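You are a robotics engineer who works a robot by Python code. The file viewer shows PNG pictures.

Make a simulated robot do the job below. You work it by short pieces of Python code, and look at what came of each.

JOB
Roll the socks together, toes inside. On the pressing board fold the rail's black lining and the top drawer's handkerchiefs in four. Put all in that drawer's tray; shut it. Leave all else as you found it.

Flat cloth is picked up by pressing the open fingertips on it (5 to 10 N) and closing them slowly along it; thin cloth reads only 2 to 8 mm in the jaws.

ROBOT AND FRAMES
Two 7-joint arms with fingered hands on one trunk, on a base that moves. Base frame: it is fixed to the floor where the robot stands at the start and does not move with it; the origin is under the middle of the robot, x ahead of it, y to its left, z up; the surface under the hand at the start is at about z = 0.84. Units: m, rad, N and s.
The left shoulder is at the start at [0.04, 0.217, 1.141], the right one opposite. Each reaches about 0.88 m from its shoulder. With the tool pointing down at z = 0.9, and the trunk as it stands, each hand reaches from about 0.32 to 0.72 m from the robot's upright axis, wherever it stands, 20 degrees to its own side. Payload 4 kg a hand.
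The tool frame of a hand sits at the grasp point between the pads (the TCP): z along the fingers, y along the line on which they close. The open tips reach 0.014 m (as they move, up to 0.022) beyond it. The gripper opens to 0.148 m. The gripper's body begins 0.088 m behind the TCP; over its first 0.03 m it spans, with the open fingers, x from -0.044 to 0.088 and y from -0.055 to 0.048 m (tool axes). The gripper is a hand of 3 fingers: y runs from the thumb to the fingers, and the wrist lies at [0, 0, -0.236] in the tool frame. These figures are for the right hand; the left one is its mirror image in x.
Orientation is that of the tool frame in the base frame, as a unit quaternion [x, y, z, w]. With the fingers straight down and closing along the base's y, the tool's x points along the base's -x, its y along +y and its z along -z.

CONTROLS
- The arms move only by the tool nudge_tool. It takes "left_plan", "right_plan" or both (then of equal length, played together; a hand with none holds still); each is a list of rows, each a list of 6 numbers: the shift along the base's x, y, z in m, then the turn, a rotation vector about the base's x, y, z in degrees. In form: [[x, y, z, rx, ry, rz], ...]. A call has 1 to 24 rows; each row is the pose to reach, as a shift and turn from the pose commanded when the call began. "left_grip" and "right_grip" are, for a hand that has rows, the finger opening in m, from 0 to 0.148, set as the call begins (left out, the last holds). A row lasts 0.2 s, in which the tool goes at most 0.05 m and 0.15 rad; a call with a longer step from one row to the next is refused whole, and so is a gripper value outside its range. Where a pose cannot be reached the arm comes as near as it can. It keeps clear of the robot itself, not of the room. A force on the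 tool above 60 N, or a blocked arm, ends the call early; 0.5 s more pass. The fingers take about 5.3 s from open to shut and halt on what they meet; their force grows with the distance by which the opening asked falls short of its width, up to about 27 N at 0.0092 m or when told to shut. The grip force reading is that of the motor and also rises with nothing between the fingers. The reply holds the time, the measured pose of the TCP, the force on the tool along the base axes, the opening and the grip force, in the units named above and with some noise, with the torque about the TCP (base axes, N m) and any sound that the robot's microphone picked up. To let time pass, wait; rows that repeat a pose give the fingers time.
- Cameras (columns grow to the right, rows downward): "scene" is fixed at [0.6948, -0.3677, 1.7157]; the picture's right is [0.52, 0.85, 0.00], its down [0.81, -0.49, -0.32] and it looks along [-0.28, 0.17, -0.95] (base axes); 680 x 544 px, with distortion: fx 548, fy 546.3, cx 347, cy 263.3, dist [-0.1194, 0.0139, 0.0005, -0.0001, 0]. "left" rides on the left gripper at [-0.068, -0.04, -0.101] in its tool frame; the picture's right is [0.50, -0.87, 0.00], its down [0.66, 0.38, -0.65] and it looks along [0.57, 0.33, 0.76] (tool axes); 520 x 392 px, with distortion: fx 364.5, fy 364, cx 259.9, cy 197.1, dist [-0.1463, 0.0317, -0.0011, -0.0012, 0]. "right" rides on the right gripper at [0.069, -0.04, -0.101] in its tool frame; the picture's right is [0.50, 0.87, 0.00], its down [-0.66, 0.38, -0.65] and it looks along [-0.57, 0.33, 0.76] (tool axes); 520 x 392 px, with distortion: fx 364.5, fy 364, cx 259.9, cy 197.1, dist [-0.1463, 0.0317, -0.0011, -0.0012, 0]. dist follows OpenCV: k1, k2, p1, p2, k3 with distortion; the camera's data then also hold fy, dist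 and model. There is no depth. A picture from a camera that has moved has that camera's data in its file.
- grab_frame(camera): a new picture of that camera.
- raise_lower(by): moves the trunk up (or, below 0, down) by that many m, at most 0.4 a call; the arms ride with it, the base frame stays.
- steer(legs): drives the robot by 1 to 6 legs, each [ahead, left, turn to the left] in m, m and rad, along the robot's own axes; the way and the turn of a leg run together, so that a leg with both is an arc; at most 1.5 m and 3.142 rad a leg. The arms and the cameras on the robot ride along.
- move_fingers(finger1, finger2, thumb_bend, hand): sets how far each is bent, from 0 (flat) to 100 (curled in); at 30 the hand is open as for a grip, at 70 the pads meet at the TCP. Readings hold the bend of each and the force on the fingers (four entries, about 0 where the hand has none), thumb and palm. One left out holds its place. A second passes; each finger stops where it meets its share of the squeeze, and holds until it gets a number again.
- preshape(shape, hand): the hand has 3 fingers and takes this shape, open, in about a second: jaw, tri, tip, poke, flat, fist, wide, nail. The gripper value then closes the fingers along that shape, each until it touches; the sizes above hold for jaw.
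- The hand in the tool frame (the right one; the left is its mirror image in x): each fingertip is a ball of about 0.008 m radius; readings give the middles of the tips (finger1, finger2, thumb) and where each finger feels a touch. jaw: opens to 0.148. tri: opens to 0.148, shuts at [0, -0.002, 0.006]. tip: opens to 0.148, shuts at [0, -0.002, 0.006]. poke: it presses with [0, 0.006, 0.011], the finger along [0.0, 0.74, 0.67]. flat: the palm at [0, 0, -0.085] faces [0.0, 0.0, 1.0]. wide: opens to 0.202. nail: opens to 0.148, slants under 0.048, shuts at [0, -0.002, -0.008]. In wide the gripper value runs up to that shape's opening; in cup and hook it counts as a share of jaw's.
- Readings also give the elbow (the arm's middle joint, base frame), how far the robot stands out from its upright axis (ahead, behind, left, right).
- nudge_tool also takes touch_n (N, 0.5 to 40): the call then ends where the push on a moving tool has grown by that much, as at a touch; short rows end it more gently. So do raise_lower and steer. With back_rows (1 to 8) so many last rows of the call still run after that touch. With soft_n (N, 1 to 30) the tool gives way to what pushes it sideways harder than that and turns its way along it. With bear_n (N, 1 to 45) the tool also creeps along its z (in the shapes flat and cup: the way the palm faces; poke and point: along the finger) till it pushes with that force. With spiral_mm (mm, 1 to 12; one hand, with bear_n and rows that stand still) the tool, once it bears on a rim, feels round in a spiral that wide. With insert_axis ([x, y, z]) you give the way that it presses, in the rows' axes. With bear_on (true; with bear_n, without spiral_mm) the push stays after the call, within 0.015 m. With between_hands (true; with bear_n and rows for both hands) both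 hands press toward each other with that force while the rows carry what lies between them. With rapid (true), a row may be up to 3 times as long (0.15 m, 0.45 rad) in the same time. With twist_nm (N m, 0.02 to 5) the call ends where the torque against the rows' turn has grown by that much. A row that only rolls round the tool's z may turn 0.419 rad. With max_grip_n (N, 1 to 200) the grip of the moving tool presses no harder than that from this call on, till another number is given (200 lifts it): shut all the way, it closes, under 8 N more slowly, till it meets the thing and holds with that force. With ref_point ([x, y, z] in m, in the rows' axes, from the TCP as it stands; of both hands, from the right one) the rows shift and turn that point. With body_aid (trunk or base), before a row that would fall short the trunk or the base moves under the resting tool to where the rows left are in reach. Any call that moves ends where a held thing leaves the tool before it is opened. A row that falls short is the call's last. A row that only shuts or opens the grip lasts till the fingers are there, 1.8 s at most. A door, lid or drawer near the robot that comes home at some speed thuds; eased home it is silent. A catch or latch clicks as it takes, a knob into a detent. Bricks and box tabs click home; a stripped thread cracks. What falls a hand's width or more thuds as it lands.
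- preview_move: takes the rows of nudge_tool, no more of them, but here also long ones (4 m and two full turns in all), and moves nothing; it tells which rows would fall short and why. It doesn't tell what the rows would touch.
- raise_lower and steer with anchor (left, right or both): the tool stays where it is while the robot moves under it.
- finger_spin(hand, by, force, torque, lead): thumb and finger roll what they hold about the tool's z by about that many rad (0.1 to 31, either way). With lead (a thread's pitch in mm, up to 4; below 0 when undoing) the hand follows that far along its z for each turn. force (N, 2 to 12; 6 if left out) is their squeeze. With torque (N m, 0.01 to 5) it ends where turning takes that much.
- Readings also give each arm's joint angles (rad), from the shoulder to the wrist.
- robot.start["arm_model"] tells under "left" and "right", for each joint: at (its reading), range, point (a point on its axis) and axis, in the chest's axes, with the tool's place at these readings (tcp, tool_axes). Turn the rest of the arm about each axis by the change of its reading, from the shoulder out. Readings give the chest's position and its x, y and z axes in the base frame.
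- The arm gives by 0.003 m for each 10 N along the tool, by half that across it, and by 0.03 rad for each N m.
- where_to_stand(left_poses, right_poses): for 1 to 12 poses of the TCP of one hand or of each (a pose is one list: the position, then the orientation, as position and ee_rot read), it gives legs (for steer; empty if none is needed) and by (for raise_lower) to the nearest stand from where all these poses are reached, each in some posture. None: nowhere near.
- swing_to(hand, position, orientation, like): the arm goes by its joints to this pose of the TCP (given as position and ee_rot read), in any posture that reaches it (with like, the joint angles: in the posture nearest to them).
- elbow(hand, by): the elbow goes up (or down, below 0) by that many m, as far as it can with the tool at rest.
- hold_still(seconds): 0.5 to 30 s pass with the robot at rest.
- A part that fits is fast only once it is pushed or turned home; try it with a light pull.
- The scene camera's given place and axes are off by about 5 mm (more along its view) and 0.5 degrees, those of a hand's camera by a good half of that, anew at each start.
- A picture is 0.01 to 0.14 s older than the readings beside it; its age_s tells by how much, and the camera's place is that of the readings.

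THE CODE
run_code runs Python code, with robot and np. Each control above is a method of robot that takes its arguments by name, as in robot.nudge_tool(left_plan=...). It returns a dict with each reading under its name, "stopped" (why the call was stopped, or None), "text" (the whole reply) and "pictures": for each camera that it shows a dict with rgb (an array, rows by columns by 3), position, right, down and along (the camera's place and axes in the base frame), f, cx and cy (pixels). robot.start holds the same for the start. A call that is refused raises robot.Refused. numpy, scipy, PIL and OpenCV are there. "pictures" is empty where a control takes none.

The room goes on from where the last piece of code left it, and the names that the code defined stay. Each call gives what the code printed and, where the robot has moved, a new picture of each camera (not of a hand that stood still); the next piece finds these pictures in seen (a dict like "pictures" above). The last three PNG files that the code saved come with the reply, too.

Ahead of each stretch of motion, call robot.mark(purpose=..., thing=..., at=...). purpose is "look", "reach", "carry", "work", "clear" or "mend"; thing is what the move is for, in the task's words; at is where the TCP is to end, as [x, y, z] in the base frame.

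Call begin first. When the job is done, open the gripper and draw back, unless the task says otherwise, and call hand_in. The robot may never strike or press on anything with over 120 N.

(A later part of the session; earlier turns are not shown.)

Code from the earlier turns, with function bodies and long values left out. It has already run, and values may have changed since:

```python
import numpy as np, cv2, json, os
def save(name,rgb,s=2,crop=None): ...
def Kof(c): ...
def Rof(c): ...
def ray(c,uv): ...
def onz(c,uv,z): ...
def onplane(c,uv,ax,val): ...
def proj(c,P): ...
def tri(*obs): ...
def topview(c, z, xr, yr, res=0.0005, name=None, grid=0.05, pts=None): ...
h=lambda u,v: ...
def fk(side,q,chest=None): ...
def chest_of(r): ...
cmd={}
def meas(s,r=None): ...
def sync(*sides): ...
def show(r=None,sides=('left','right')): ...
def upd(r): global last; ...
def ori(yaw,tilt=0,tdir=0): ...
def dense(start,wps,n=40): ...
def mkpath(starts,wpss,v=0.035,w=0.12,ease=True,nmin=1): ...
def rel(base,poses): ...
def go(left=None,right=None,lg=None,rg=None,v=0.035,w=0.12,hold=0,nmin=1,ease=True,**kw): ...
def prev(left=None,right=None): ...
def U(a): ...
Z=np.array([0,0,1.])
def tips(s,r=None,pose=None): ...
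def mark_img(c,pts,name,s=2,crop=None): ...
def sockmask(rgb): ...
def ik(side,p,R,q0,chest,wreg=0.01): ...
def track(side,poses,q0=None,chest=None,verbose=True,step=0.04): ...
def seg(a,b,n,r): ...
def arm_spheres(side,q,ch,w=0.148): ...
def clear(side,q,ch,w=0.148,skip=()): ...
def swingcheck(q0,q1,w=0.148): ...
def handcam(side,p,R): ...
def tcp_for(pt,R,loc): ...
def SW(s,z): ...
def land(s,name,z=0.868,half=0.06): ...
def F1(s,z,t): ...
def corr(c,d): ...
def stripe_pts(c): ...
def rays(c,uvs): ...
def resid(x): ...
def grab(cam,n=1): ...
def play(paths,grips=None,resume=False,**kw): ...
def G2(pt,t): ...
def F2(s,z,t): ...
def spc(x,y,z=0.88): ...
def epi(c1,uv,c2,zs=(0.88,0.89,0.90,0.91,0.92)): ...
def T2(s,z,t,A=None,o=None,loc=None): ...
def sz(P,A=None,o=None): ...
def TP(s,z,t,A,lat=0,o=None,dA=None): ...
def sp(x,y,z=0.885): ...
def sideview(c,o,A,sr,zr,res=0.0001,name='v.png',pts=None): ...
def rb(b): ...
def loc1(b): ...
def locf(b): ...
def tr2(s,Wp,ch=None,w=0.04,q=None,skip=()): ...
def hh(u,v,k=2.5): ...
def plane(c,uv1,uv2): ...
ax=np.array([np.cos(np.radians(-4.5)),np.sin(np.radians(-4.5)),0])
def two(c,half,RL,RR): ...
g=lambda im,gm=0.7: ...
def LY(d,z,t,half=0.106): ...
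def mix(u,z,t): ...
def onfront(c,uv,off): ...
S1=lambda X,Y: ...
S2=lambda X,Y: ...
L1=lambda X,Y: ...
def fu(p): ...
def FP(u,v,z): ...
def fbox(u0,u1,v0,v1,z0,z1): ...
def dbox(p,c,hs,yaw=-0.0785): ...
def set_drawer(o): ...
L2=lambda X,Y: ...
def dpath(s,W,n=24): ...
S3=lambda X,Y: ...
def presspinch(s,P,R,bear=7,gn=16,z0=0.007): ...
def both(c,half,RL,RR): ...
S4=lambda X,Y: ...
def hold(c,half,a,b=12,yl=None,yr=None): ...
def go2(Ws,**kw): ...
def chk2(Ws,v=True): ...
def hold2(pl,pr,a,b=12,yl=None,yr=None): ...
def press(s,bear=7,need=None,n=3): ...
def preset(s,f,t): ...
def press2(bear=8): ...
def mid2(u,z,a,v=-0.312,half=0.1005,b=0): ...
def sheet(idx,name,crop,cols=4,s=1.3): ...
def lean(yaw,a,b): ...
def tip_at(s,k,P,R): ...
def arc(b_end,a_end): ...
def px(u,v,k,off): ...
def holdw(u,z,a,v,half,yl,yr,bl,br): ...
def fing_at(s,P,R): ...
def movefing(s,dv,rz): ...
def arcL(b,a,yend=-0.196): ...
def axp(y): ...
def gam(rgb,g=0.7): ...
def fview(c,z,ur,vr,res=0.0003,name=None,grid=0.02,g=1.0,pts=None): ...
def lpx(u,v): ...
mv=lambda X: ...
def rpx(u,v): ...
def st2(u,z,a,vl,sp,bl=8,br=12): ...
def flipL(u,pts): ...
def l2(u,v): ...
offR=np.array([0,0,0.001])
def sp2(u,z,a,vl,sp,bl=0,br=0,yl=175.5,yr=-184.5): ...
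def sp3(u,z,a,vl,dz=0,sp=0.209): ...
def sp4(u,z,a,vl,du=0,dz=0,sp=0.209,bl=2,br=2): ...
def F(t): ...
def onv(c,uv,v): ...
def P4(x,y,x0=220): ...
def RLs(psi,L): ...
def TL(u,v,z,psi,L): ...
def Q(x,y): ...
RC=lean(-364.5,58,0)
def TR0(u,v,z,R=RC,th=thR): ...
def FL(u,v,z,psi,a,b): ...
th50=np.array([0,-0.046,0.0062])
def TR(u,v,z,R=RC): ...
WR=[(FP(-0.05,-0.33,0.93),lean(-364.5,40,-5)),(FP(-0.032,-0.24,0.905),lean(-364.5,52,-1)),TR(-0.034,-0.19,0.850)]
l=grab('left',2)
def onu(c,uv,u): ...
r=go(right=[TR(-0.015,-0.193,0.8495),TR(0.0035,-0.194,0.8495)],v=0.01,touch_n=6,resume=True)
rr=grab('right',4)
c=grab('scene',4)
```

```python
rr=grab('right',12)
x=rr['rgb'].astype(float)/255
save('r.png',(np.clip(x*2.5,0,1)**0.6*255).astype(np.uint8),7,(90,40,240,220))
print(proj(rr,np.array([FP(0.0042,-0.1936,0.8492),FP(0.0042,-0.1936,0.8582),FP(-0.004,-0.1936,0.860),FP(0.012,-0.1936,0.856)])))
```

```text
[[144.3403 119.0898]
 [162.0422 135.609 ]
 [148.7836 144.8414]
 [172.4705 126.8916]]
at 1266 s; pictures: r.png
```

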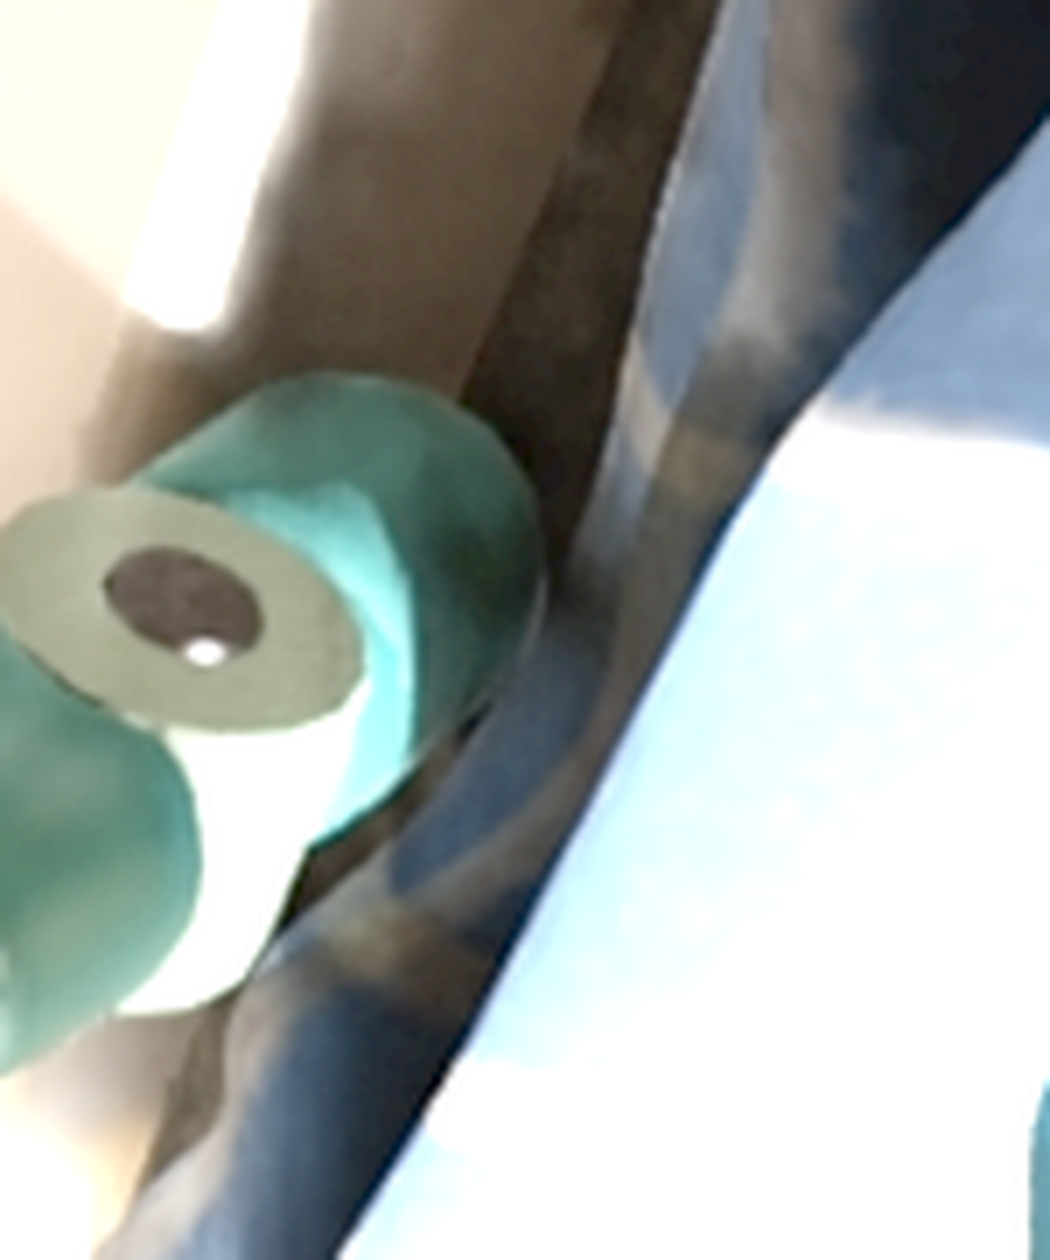

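```python
p,R=cmd['right']
pe=p-0.014*ax-Z*0.004
rows=[(p+(pe-p)*k,R) for k in (0.1,0.28,0.46,0.64,0.82,0.95,1,1,1,1,1)]
r=play({'right':rows},{'right':0},resume=True,max_grip_n=14); show(r,('right',))
print([fu(t).round(4).tolist() for t in tips('right')],r['right_bend'])
rr=grab('right',6); c=grab('scene',4)
save('r.png',gam(rr['rgb'],0.5),4,(130,20,390,300))
fview(c,0.87,(-0.04,0.16),(-0.30,-0.08),res=0.00025,name='a.png')
```

```text
t 1268.5 stopped None
right p [ 0.3953 -0.0949  0.8874] z [ 0.85 -0.07 -0.53] y [ 0.52 -0.04  0.85] F [1.5, -0.7, 3.8] w 0.0 gf 13.5 ff [0.1, 0.0, 0.0, 0.1, 0.0, 0.1] 
    q [1.07, 0.019, -1.672, 1.881, 0.932, -2.363, 2.567] elb [0.227, -0.357, 1.0131]
[[0.0165, -0.1899, 0.885], [0.0164, -0.2004, 0.8845], [0.0077, -0.1954, 0.8735]] [70.0, 70.0, 68.0]
at 1269 s; pictures: scene, right, r.png, a.png
```

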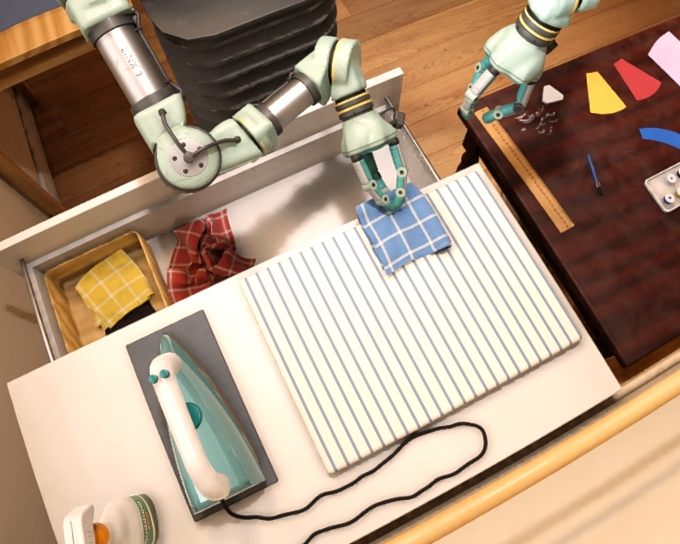

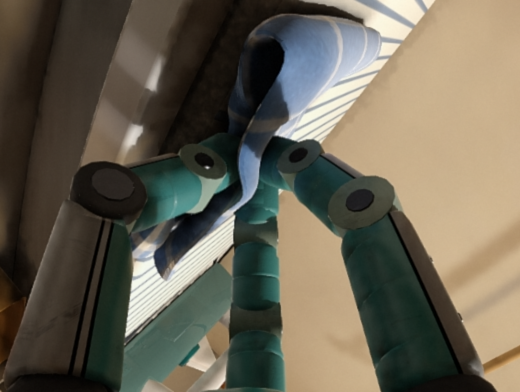

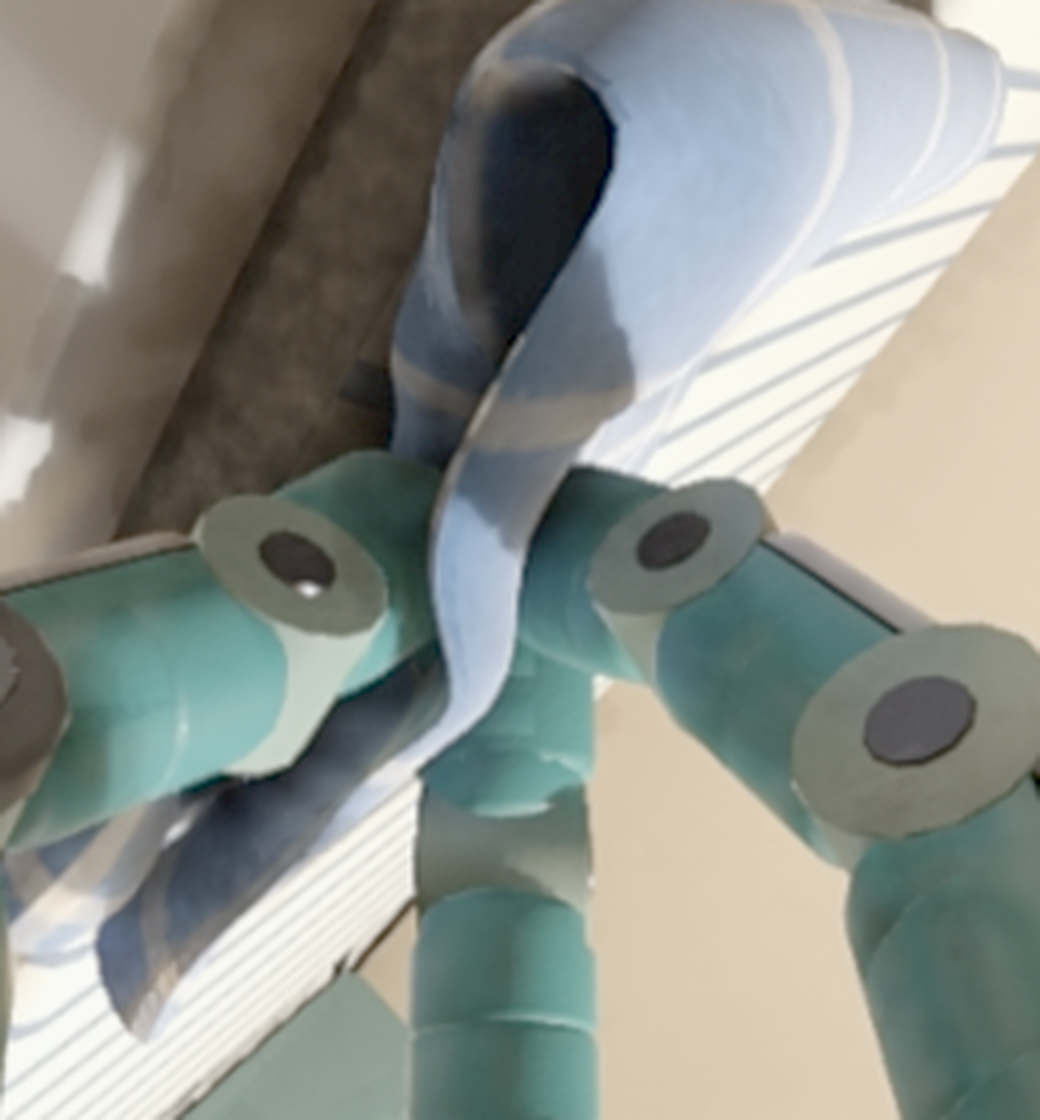

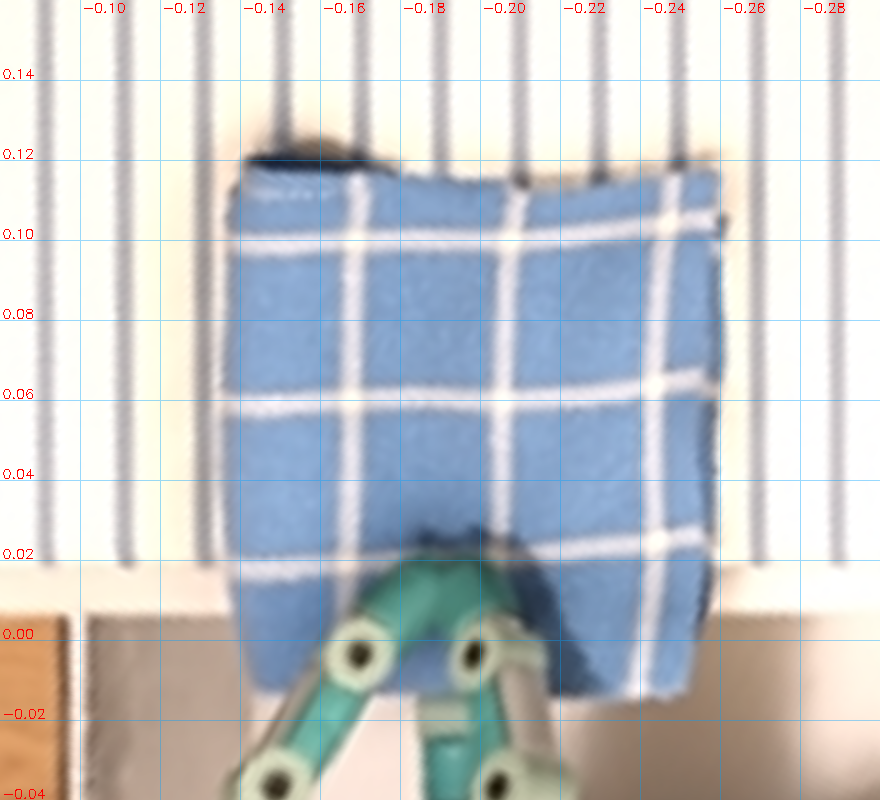

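```python
robot.mark(purpose='mend',thing='blue handkerchief',at=(cmd['right'][0]-0.03*ax).tolist())
p,R=cmd['right']
r=go(right=[(p+Z*0.005,R)],nmin=1,resume=True)
preset('right',66,50)
print([fu(t).round(4).tolist() for t in tips('right')])
r=go(right=[TR(-0.02,-0.192,0.847),TR(-0.03,-0.188,0.848)],v=0.012,resume=True); show(r,('right',))
rr=grab('right',6); c=grab('scene',4)
save('r.png',gam(rr['rgb'],0.5),4,(120,0,390,280))
fview(c,0.87,(-0.04,0.16),(-0.30,-0.08),res=0.00025,name='a.png')
```

```text
right [65.0, 65.0, 50.0] [[0.0151, 0.0086, 0.0075], [-0.0154, 0.0088, 0.0071], [0.0004, -0.0439, 0.005]]
[[0.0197, -0.1792, 0.8956], [0.0194, -0.2097, 0.8961], [-0.01, -0.1939, 0.8523]]
t 1271.9 stopped None
right p [ 0.3771 -0.0867  0.8879] z [ 0.85 -0.07 -0.53] y [ 0.53 -0.04  0.85] F [1.2, -0.9, 3.4] w 0.0392 gf 0.2 ff [0.0, 0.1, 0.0, 0.1, 0.0, 0.0] 
    q [1.021, -0.005, -1.655, 1.908, 0.962, -2.468, 2.615] elb [0.218, -0.3471, 0.999]
at 1272 s; pictures: scene, right, r.png, a.png
```

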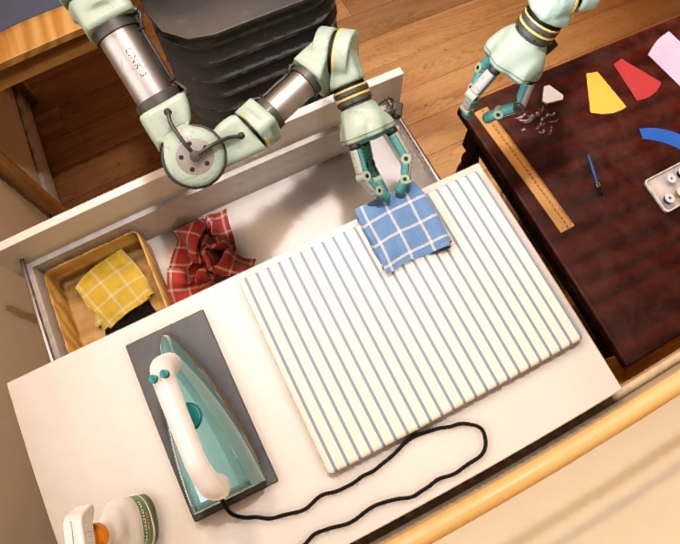

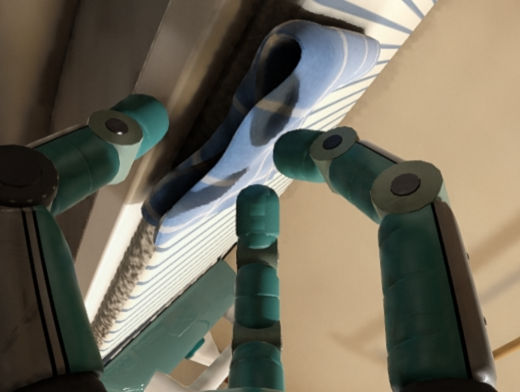

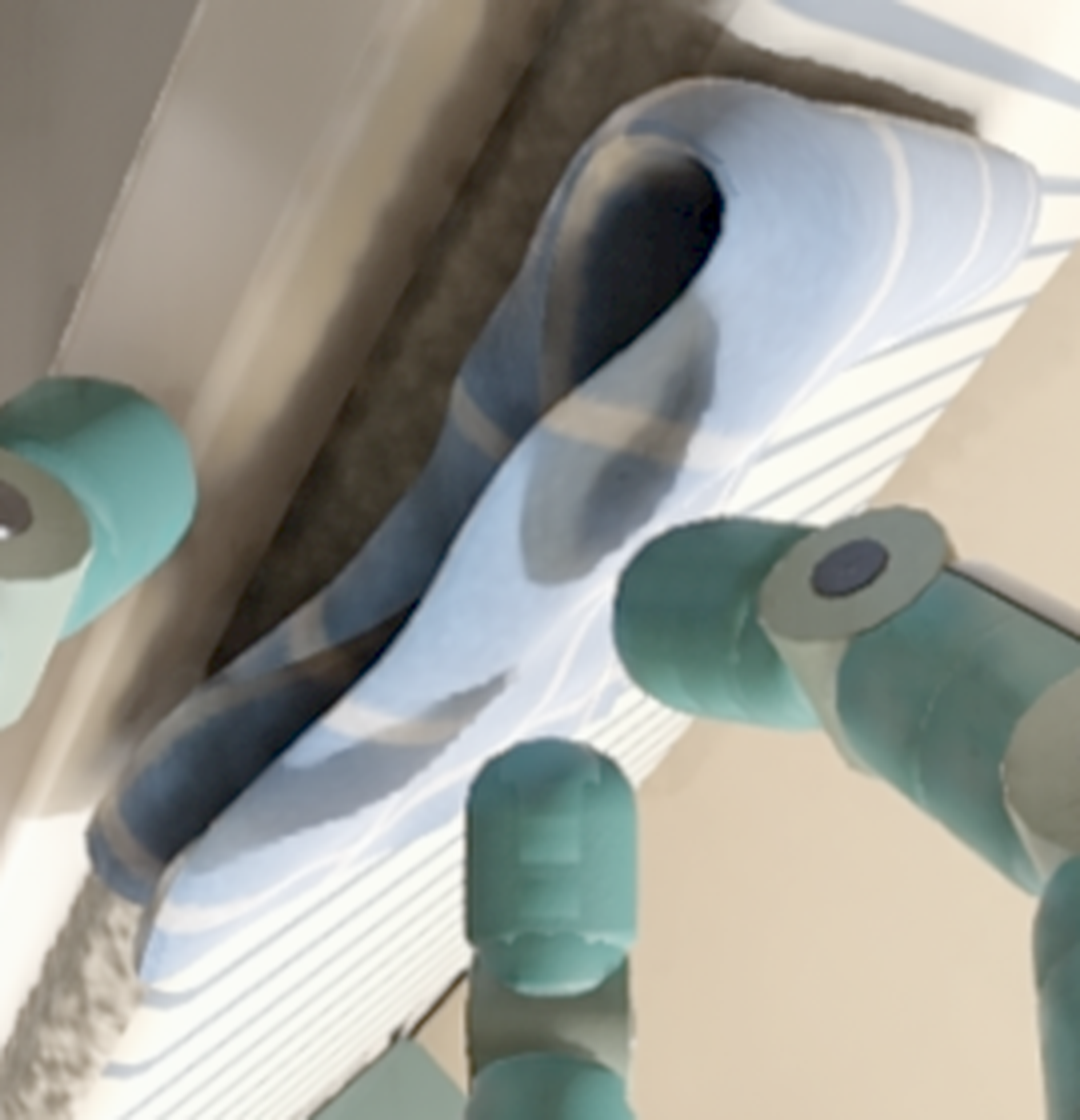

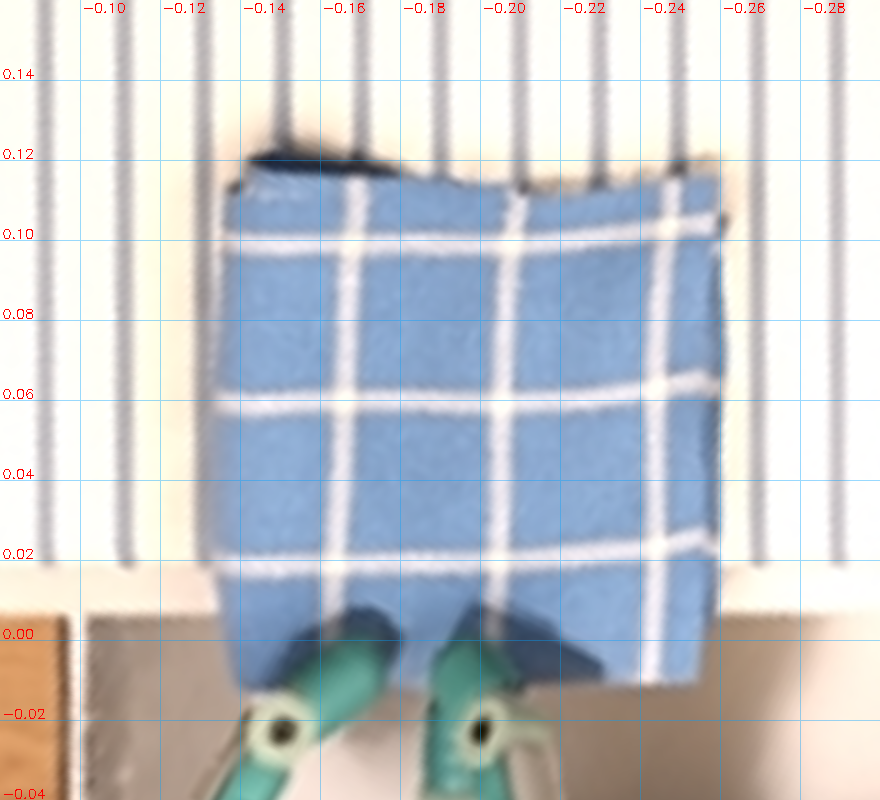

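```python
print(fu(rr['position']))
def Q(x,y): return (120+x/4,y/4)
for n,q in [('b0',(535,250)),('bs1',(455,395)),('bm',(415,490)),('bm2',(370,545)),('bs2',(305,610)),('b3',(200,685)),('bend',(85,840)),('ts1',(545,420)),('ts2',(325,715)),('board foot',(370,350)),('foot2',(210,670))]:
    print(n,[onu(rr,Q(*q),u).round(4).tolist() for u in (-0.01,-0.005,0,0.005,0.010,0.016)])
```

```text
[-0.1202 -0.1157  0.9081]
b0 [[-0.01, -0.154, 0.863], [-0.005, -0.1557, 0.8609], [0.0, -0.1574, 0.8589], [0.005, -0.1592, 0.8568], [0.01, -0.1609, 0.8548], [0.016, -0.163, 0.8523]]
bs1 [[-0.01, -0.1687, 0.8634], [-0.005, -0.1711, 0.8614], [0.0, -0.1735, 0.8593], [0.005, -0.1759, 0.8573], [0.01, -0.1783, 0.8553], [0.016, -0.1812, 0.8528]]
bm [[-0.01, -0.1784, 0.8647], [-0.005, -0.1813, 0.8627], [-0.0, -0.1841, 0.8607], [0.005, -0.187, 0.8588], [0.01, -0.1898, 0.8568], [0.016, -0.1932, 0.8544]]
bm2 [[-0.01, -0.186, 0.8636], [-0.005, -0.1892, 0.8616], [0.0, -0.1924, 0.8595], [0.005, -0.1956, 0.8575], [0.01, -0.1988, 0.8555], [0.016, -0.2026, 0.8531]]
bs2 [[-0.01, -0.1967, 0.8611], [-0.005, -0.2003, 0.859], [0.0, -0.204, 0.8568], [0.005, -0.2077, 0.8547], [0.01, -0.2114, 0.8526], [0.016, -0.2158, 0.85]]
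b3 [[-0.01, -0.2131, 0.8548], [-0.005, -0.2175, 0.8524], [0.0, -0.2219, 0.85], [0.005, -0.2264, 0.8476], [0.01, -0.2308, 0.8452], [0.016, -0.2361, 0.8423]]
bend [[-0.01, -0.2432, 0.8507], [-0.005, -0.249, 0.8481], [0.0, -0.2548, 0.8455], [0.005, -0.2605, 0.8429], [0.01, -0.2663, 0.8403], [0.016, -0.2733, 0.8372]]
ts1 [[-0.01, -0.165, 0.8715], [-0.005, -0.1672, 0.8699], [-0.0, -0.1694, 0.8682], [0.005, -0.1717, 0.8666], [0.01, -0.1739, 0.8649], [0.016, -0.1766, 0.8629]]
ts2 [[-0.01, -0.2046, 0.8684], [-0.005, -0.2086, 0.8666], [0.0, -0.2126, 0.8648], [0.005, -0.2167, 0.863], [0.01, -0.2207, 0.8612], [0.016, -0.2256, 0.8591]]
board foot [[-0.01, -0.1707, 0.8542], [-0.005, -0.1732, 0.8518], [0.0, -0.1757, 0.8494], [0.005, -0.1782, 0.8469], [0.01, -0.1807, 0.8445], [0.016, -0.1837, 0.8415]]
foot2 [[-0.01, -0.2106, 0.8551], [-0.005, -0.215, 0.8527], [0.0, -0.2193, 0.8503], [0.005, -0.2236, 0.8478], [0.01, -0.2279, 0.8454], [0.016, -0.233, 0.8426]]
at 1272 s; pictures: none, as the robot has not moved
```

```python
robot.mark(purpose='reach',thing='blue handkerchief',at=TR(0.005,-0.183,0.858)[0].tolist())
r=go(right=[TR(-0.016,-0.183,0.849),TR(0.0055,-0.183,0.849)],v=0.01,touch_n=6,resume=True)
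print([fu(t).round(4).tolist() for t in tips('right')],r['right_ft_force'])
rr=grab('right',6); x=rr['rgb'].astype(float)/255
save('r0.png',(np.clip(x*2,0,1)**0.6*255).astype(np.uint8),5,(90,20,290,240))
r=go(right=[TR(0.0055,-0.183,0.859)],v=0.006,resume=True); show(r,('right',))
print([fu(t).round(4).tolist() for t in tips('right')])
rr=grab('right',6); x=rr['rgb'].astype(float)/255
save('r.png',(np.clip(x*2,0,1)**0.6*255).astype(np.uint8),5,(90,20,290,240))
```

```text
[[0.0338, -0.1701, 0.8938], [0.0335, -0.1951, 0.8943], [0.0051, -0.1827, 0.8487]] [-0.9, -1.0, 3.5]
t 1275.0 stopped None
right p [ 0.4121 -0.0842  0.9008] z [ 0.85 -0.07 -0.53] y [ 0.53 -0.04  0.85] F [-2.4, -0.6, 2.3] w 0.0385 gf 1.4 ff [0.0, 0.1, 0.1, 0.0, 2.9, 0.1] 
    q [1.117, -0.009, -1.658, 1.824, 0.946, -2.302, 2.525] elb [0.236, -0.3469, 1.03]
[[0.0342, -0.1707, 0.9039], [0.0338, -0.1957, 0.9045], [0.0058, -0.1828, 0.8601]]
at 1275 s; pictures: scene, right, r0.png, r.png
```

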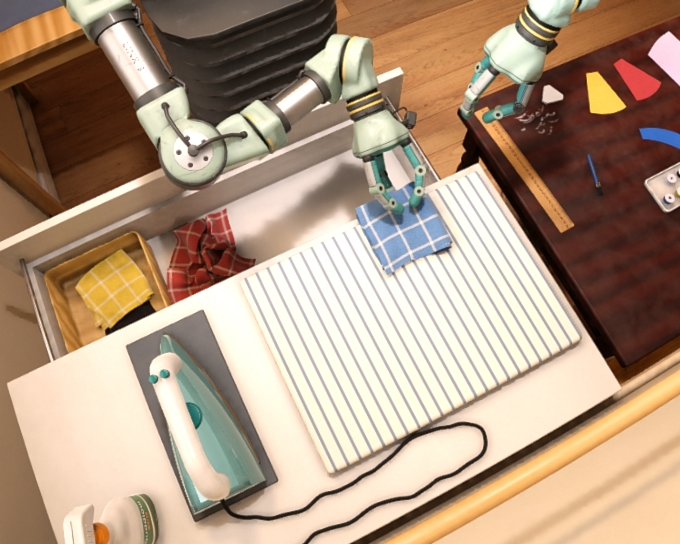

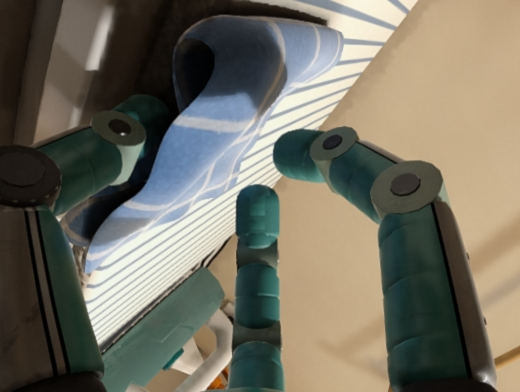

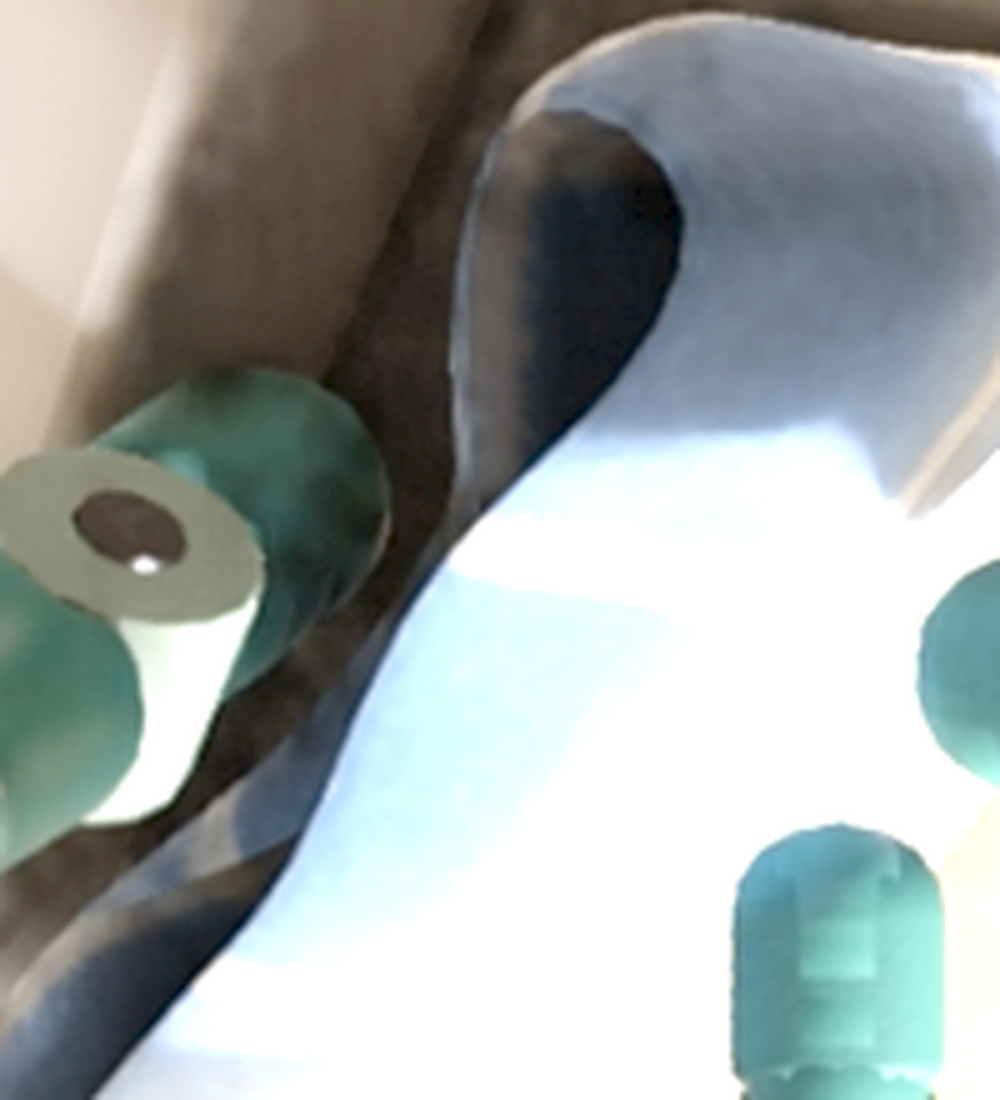

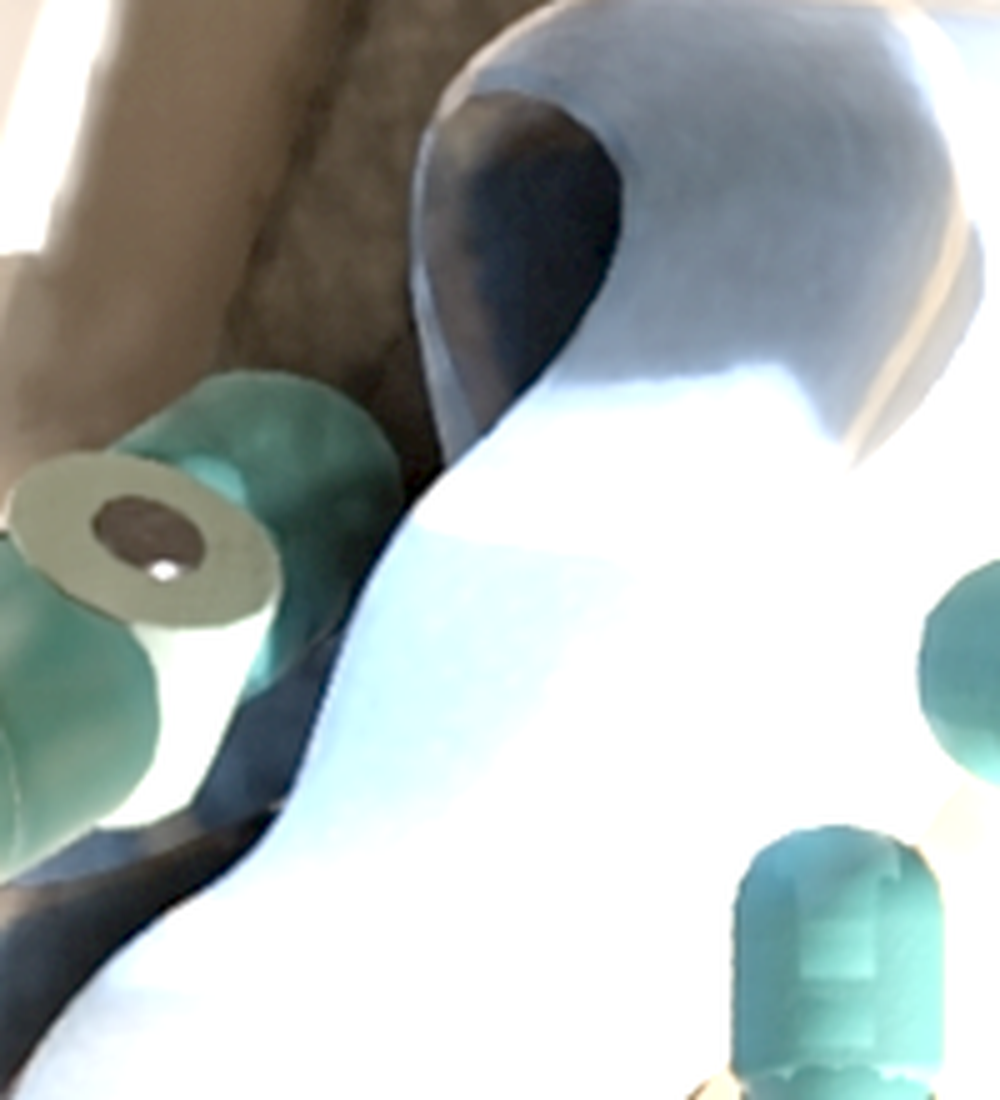

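```python
p,R=cmd['right']
r=go(right=[(p+Z*0.005-0.0005*ax,R)],v=0.005,resume=True)
print(r['right_finger forces'])
r=go(right=[cmd['right']],rg=0,hold=3,max_grip_n=14,resume=True); show(r,('right',))
print([fu(t).round(4).tolist() for t in tips('right')],r['right_bend'])
rr=grab('right',6); c=grab('scene',4)
save('r.png',gam(rr['rgb'],0.5),4,(110,20,370,300))
fview(c,0.87,(-0.04,0.16),(-0.30,-0.08),res=0.00025,name='a.png')
```

```text
[0.1, 0.0, 0.0, 0.0, 0.1, 0.0]
t 1277.6 stopped None
right p [ 0.4125 -0.0843  0.9061] z [ 0.85 -0.07 -0.53] y [ 0.53 -0.04  0.85] F [1.2, -0.8, 3.2] w 0.0238 gf 6.4 ff [0.1, 0.1, 0.0, 0.1, 0.0, 0.0] 
    q [1.119, -0.009, -1.644, 1.833, 0.956, -2.32, 2.525] elb [0.236, -0.347, 1.031]
[[0.0301, -0.177, 0.9018], [0.0294, -0.1888, 0.9018], [0.0107, -0.1834, 0.8762]] [71.0, 71.0, 55.0]
at 1279 s; pictures: scene, right, r.png, a.png
```

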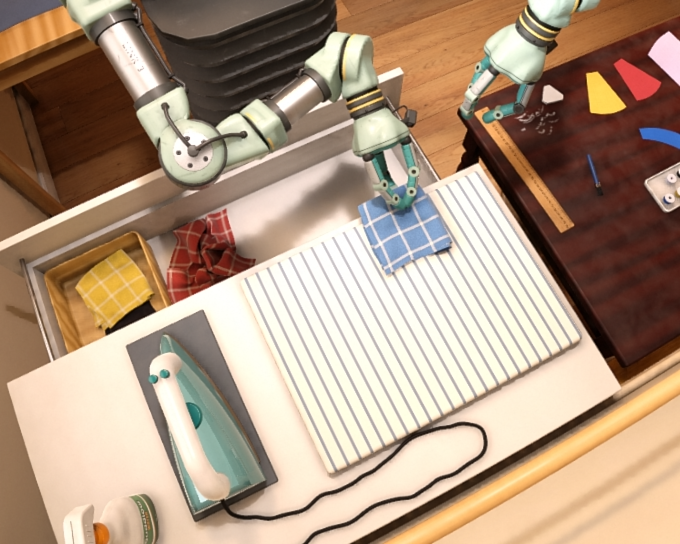

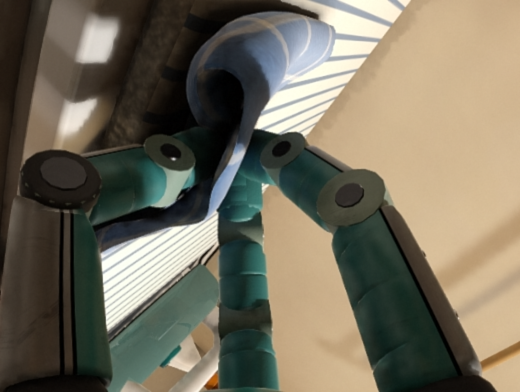

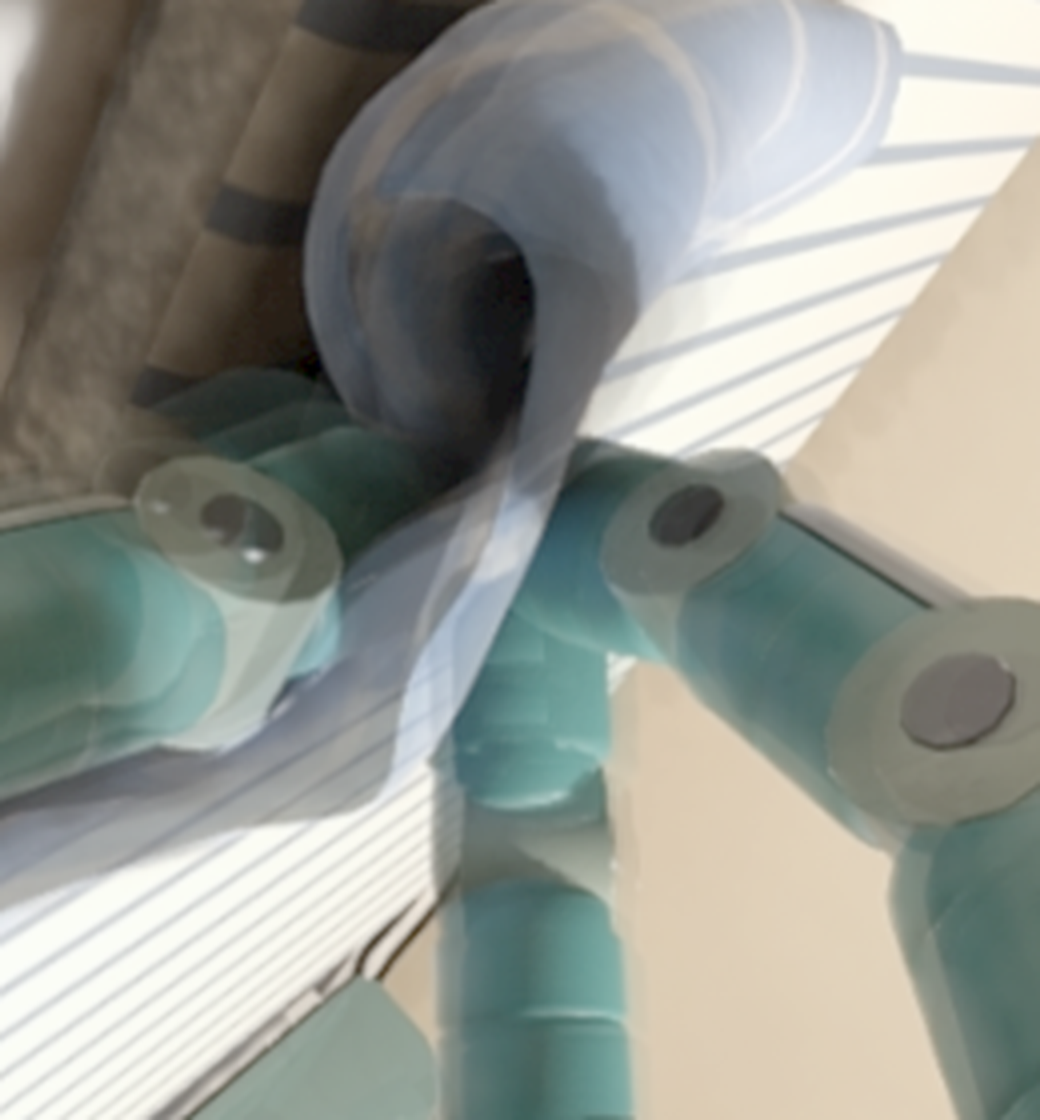

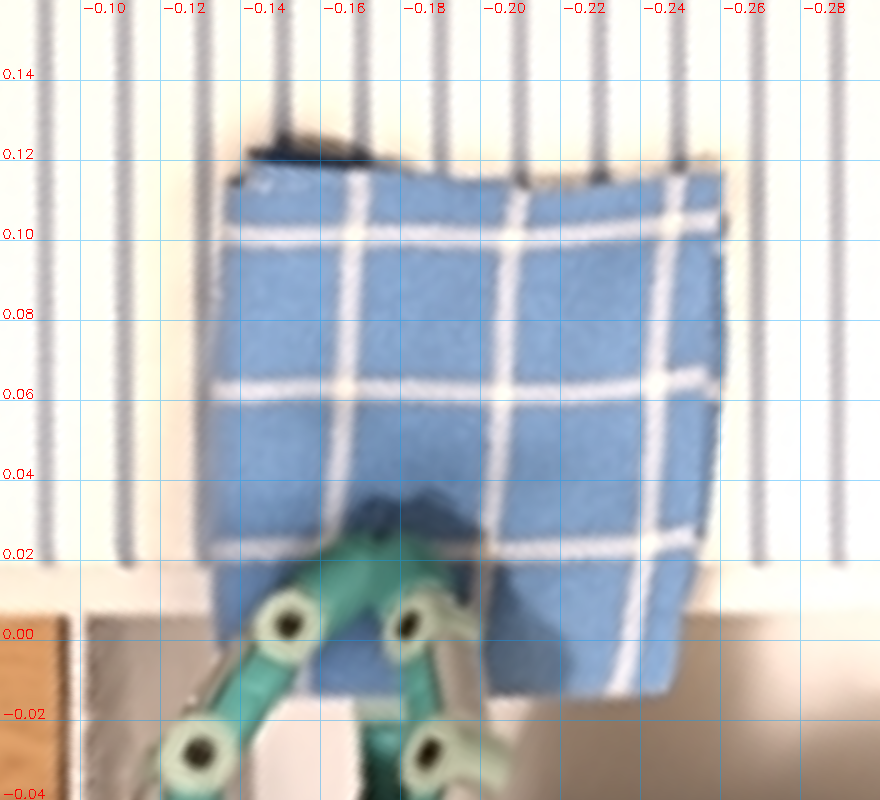

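```python
r=robot.hold_still(seconds=0.5); upd(r); show(r,('right',))
print([fu(t).round(4).tolist() for t in tips('right')],r['right_bend'])
rr=grab('right',6); c=grab('scene',4)
save('r.png',gam(rr['rgb'],0.5),4,(110,20,370,300))
l=grab('left',3); save('l.png',gam(l['rgb'],0.7),4,(160,80,400,280))
```

```text
t 1279.2 stopped None
right p [ 0.4122 -0.0841  0.906 ] z [ 0.85 -0.07 -0.53] y [ 0.52 -0.04  0.85] F [1.4, -1.0, 3.3] w 0.013 gf 14.1 ff [0.0, 0.0, 0.0, 0.0, 0.0, 0.0] 
    q [1.117, -0.009, -1.644, 1.833, 0.956, -2.321, 2.525] elb [0.236, -0.347, 1.031]
[[0.0272, -0.1784, 0.8981], [0.0267, -0.1879, 0.8976], [0.0155, -0.1827, 0.8872]] [72.0, 72.0, 60.0]
at 1279 s; pictures: scene, r.png, l.png
```

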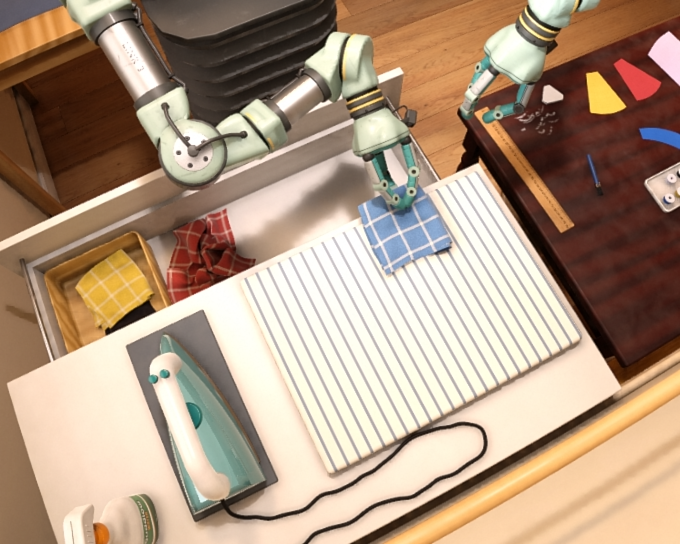

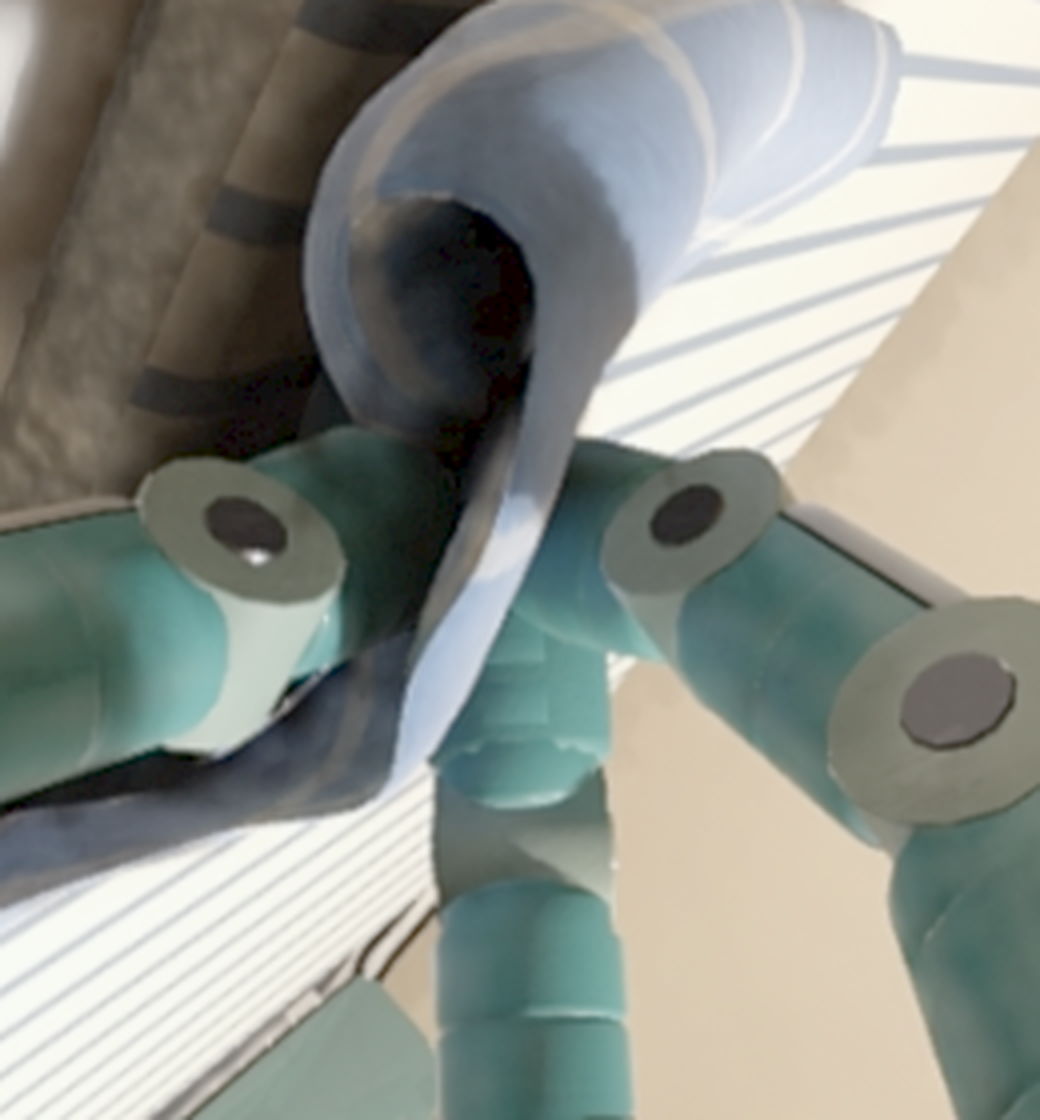

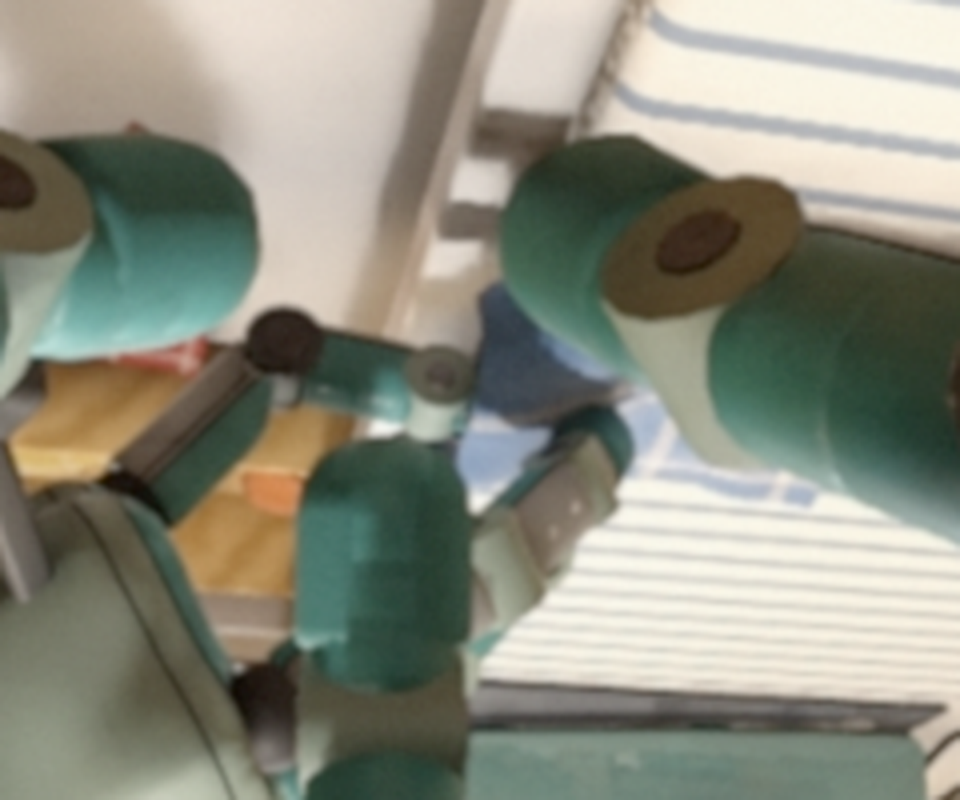

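```python
Y=-364.5
def CR(u,v,z,a,b=0): return (FP(u,v,z),lean(Y,a,b))
WR=[CR(0.026,-0.186,0.935,51),CR(0.034,-0.205,0.975,42)]
q=tr2('right',WR,w=0.0,skip=('board',))
robot.mark(purpose='carry',thing='blue handkerchief',at=FP(-0.145,-0.727,0.69).tolist())
r=go(right=WR,v=0.02,w=0.08,resume=True); show(r,('right',))
rr=grab('right',3); c=grab('scene',4); l=grab('left',3)
save('r.png',gam(rr['rgb'],0.6),2); save('l.png',gam(l['rgb'],0.7),3,(120,100,420,392))
save('a.png',c['rgb'],6,(330,130,480,290))
```

```text
[ 0.41 -0.09  0.94] err 0.000 0.0 q [ 1.18  0.01 -1.52  1.85  1.17 -2.34  2.48] elb [ 0.25 -0.35  1.05] wr [ 0.23 -0.07  1.08]
       [('top', 0.075), ('iron', 0.154), ('handle', 0.195)]
[ 0.42 -0.11  0.98] err 0.000 0.0 q [ 1.29  0.05 -1.39  1.85  1.46 -2.36  2.43] elb [ 0.26 -0.37  1.09] wr [ 0.26 -0.09  1.15]
       [('top', 0.115), ('iron', 0.164), ('handle', 0.186)]
t 1280.8 stopped None
right p [ 0.4204 -0.1065  0.9739] z [ 0.67 -0.05 -0.74] y [ 0.74 -0.06  0.67] F [1.2, -0.6, 3.0] w 0.013 gf 14.0 ff [0.0, 0.1, 0.0, 0.0, 0.1, 0.1] 
    q [1.269, 0.042, -1.381, 1.864, 1.47, -2.409, 2.452] elb [0.258, -0.368, 1.089]
at 1281 s; pictures: scene, right, r.png, l.png, a.png
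```

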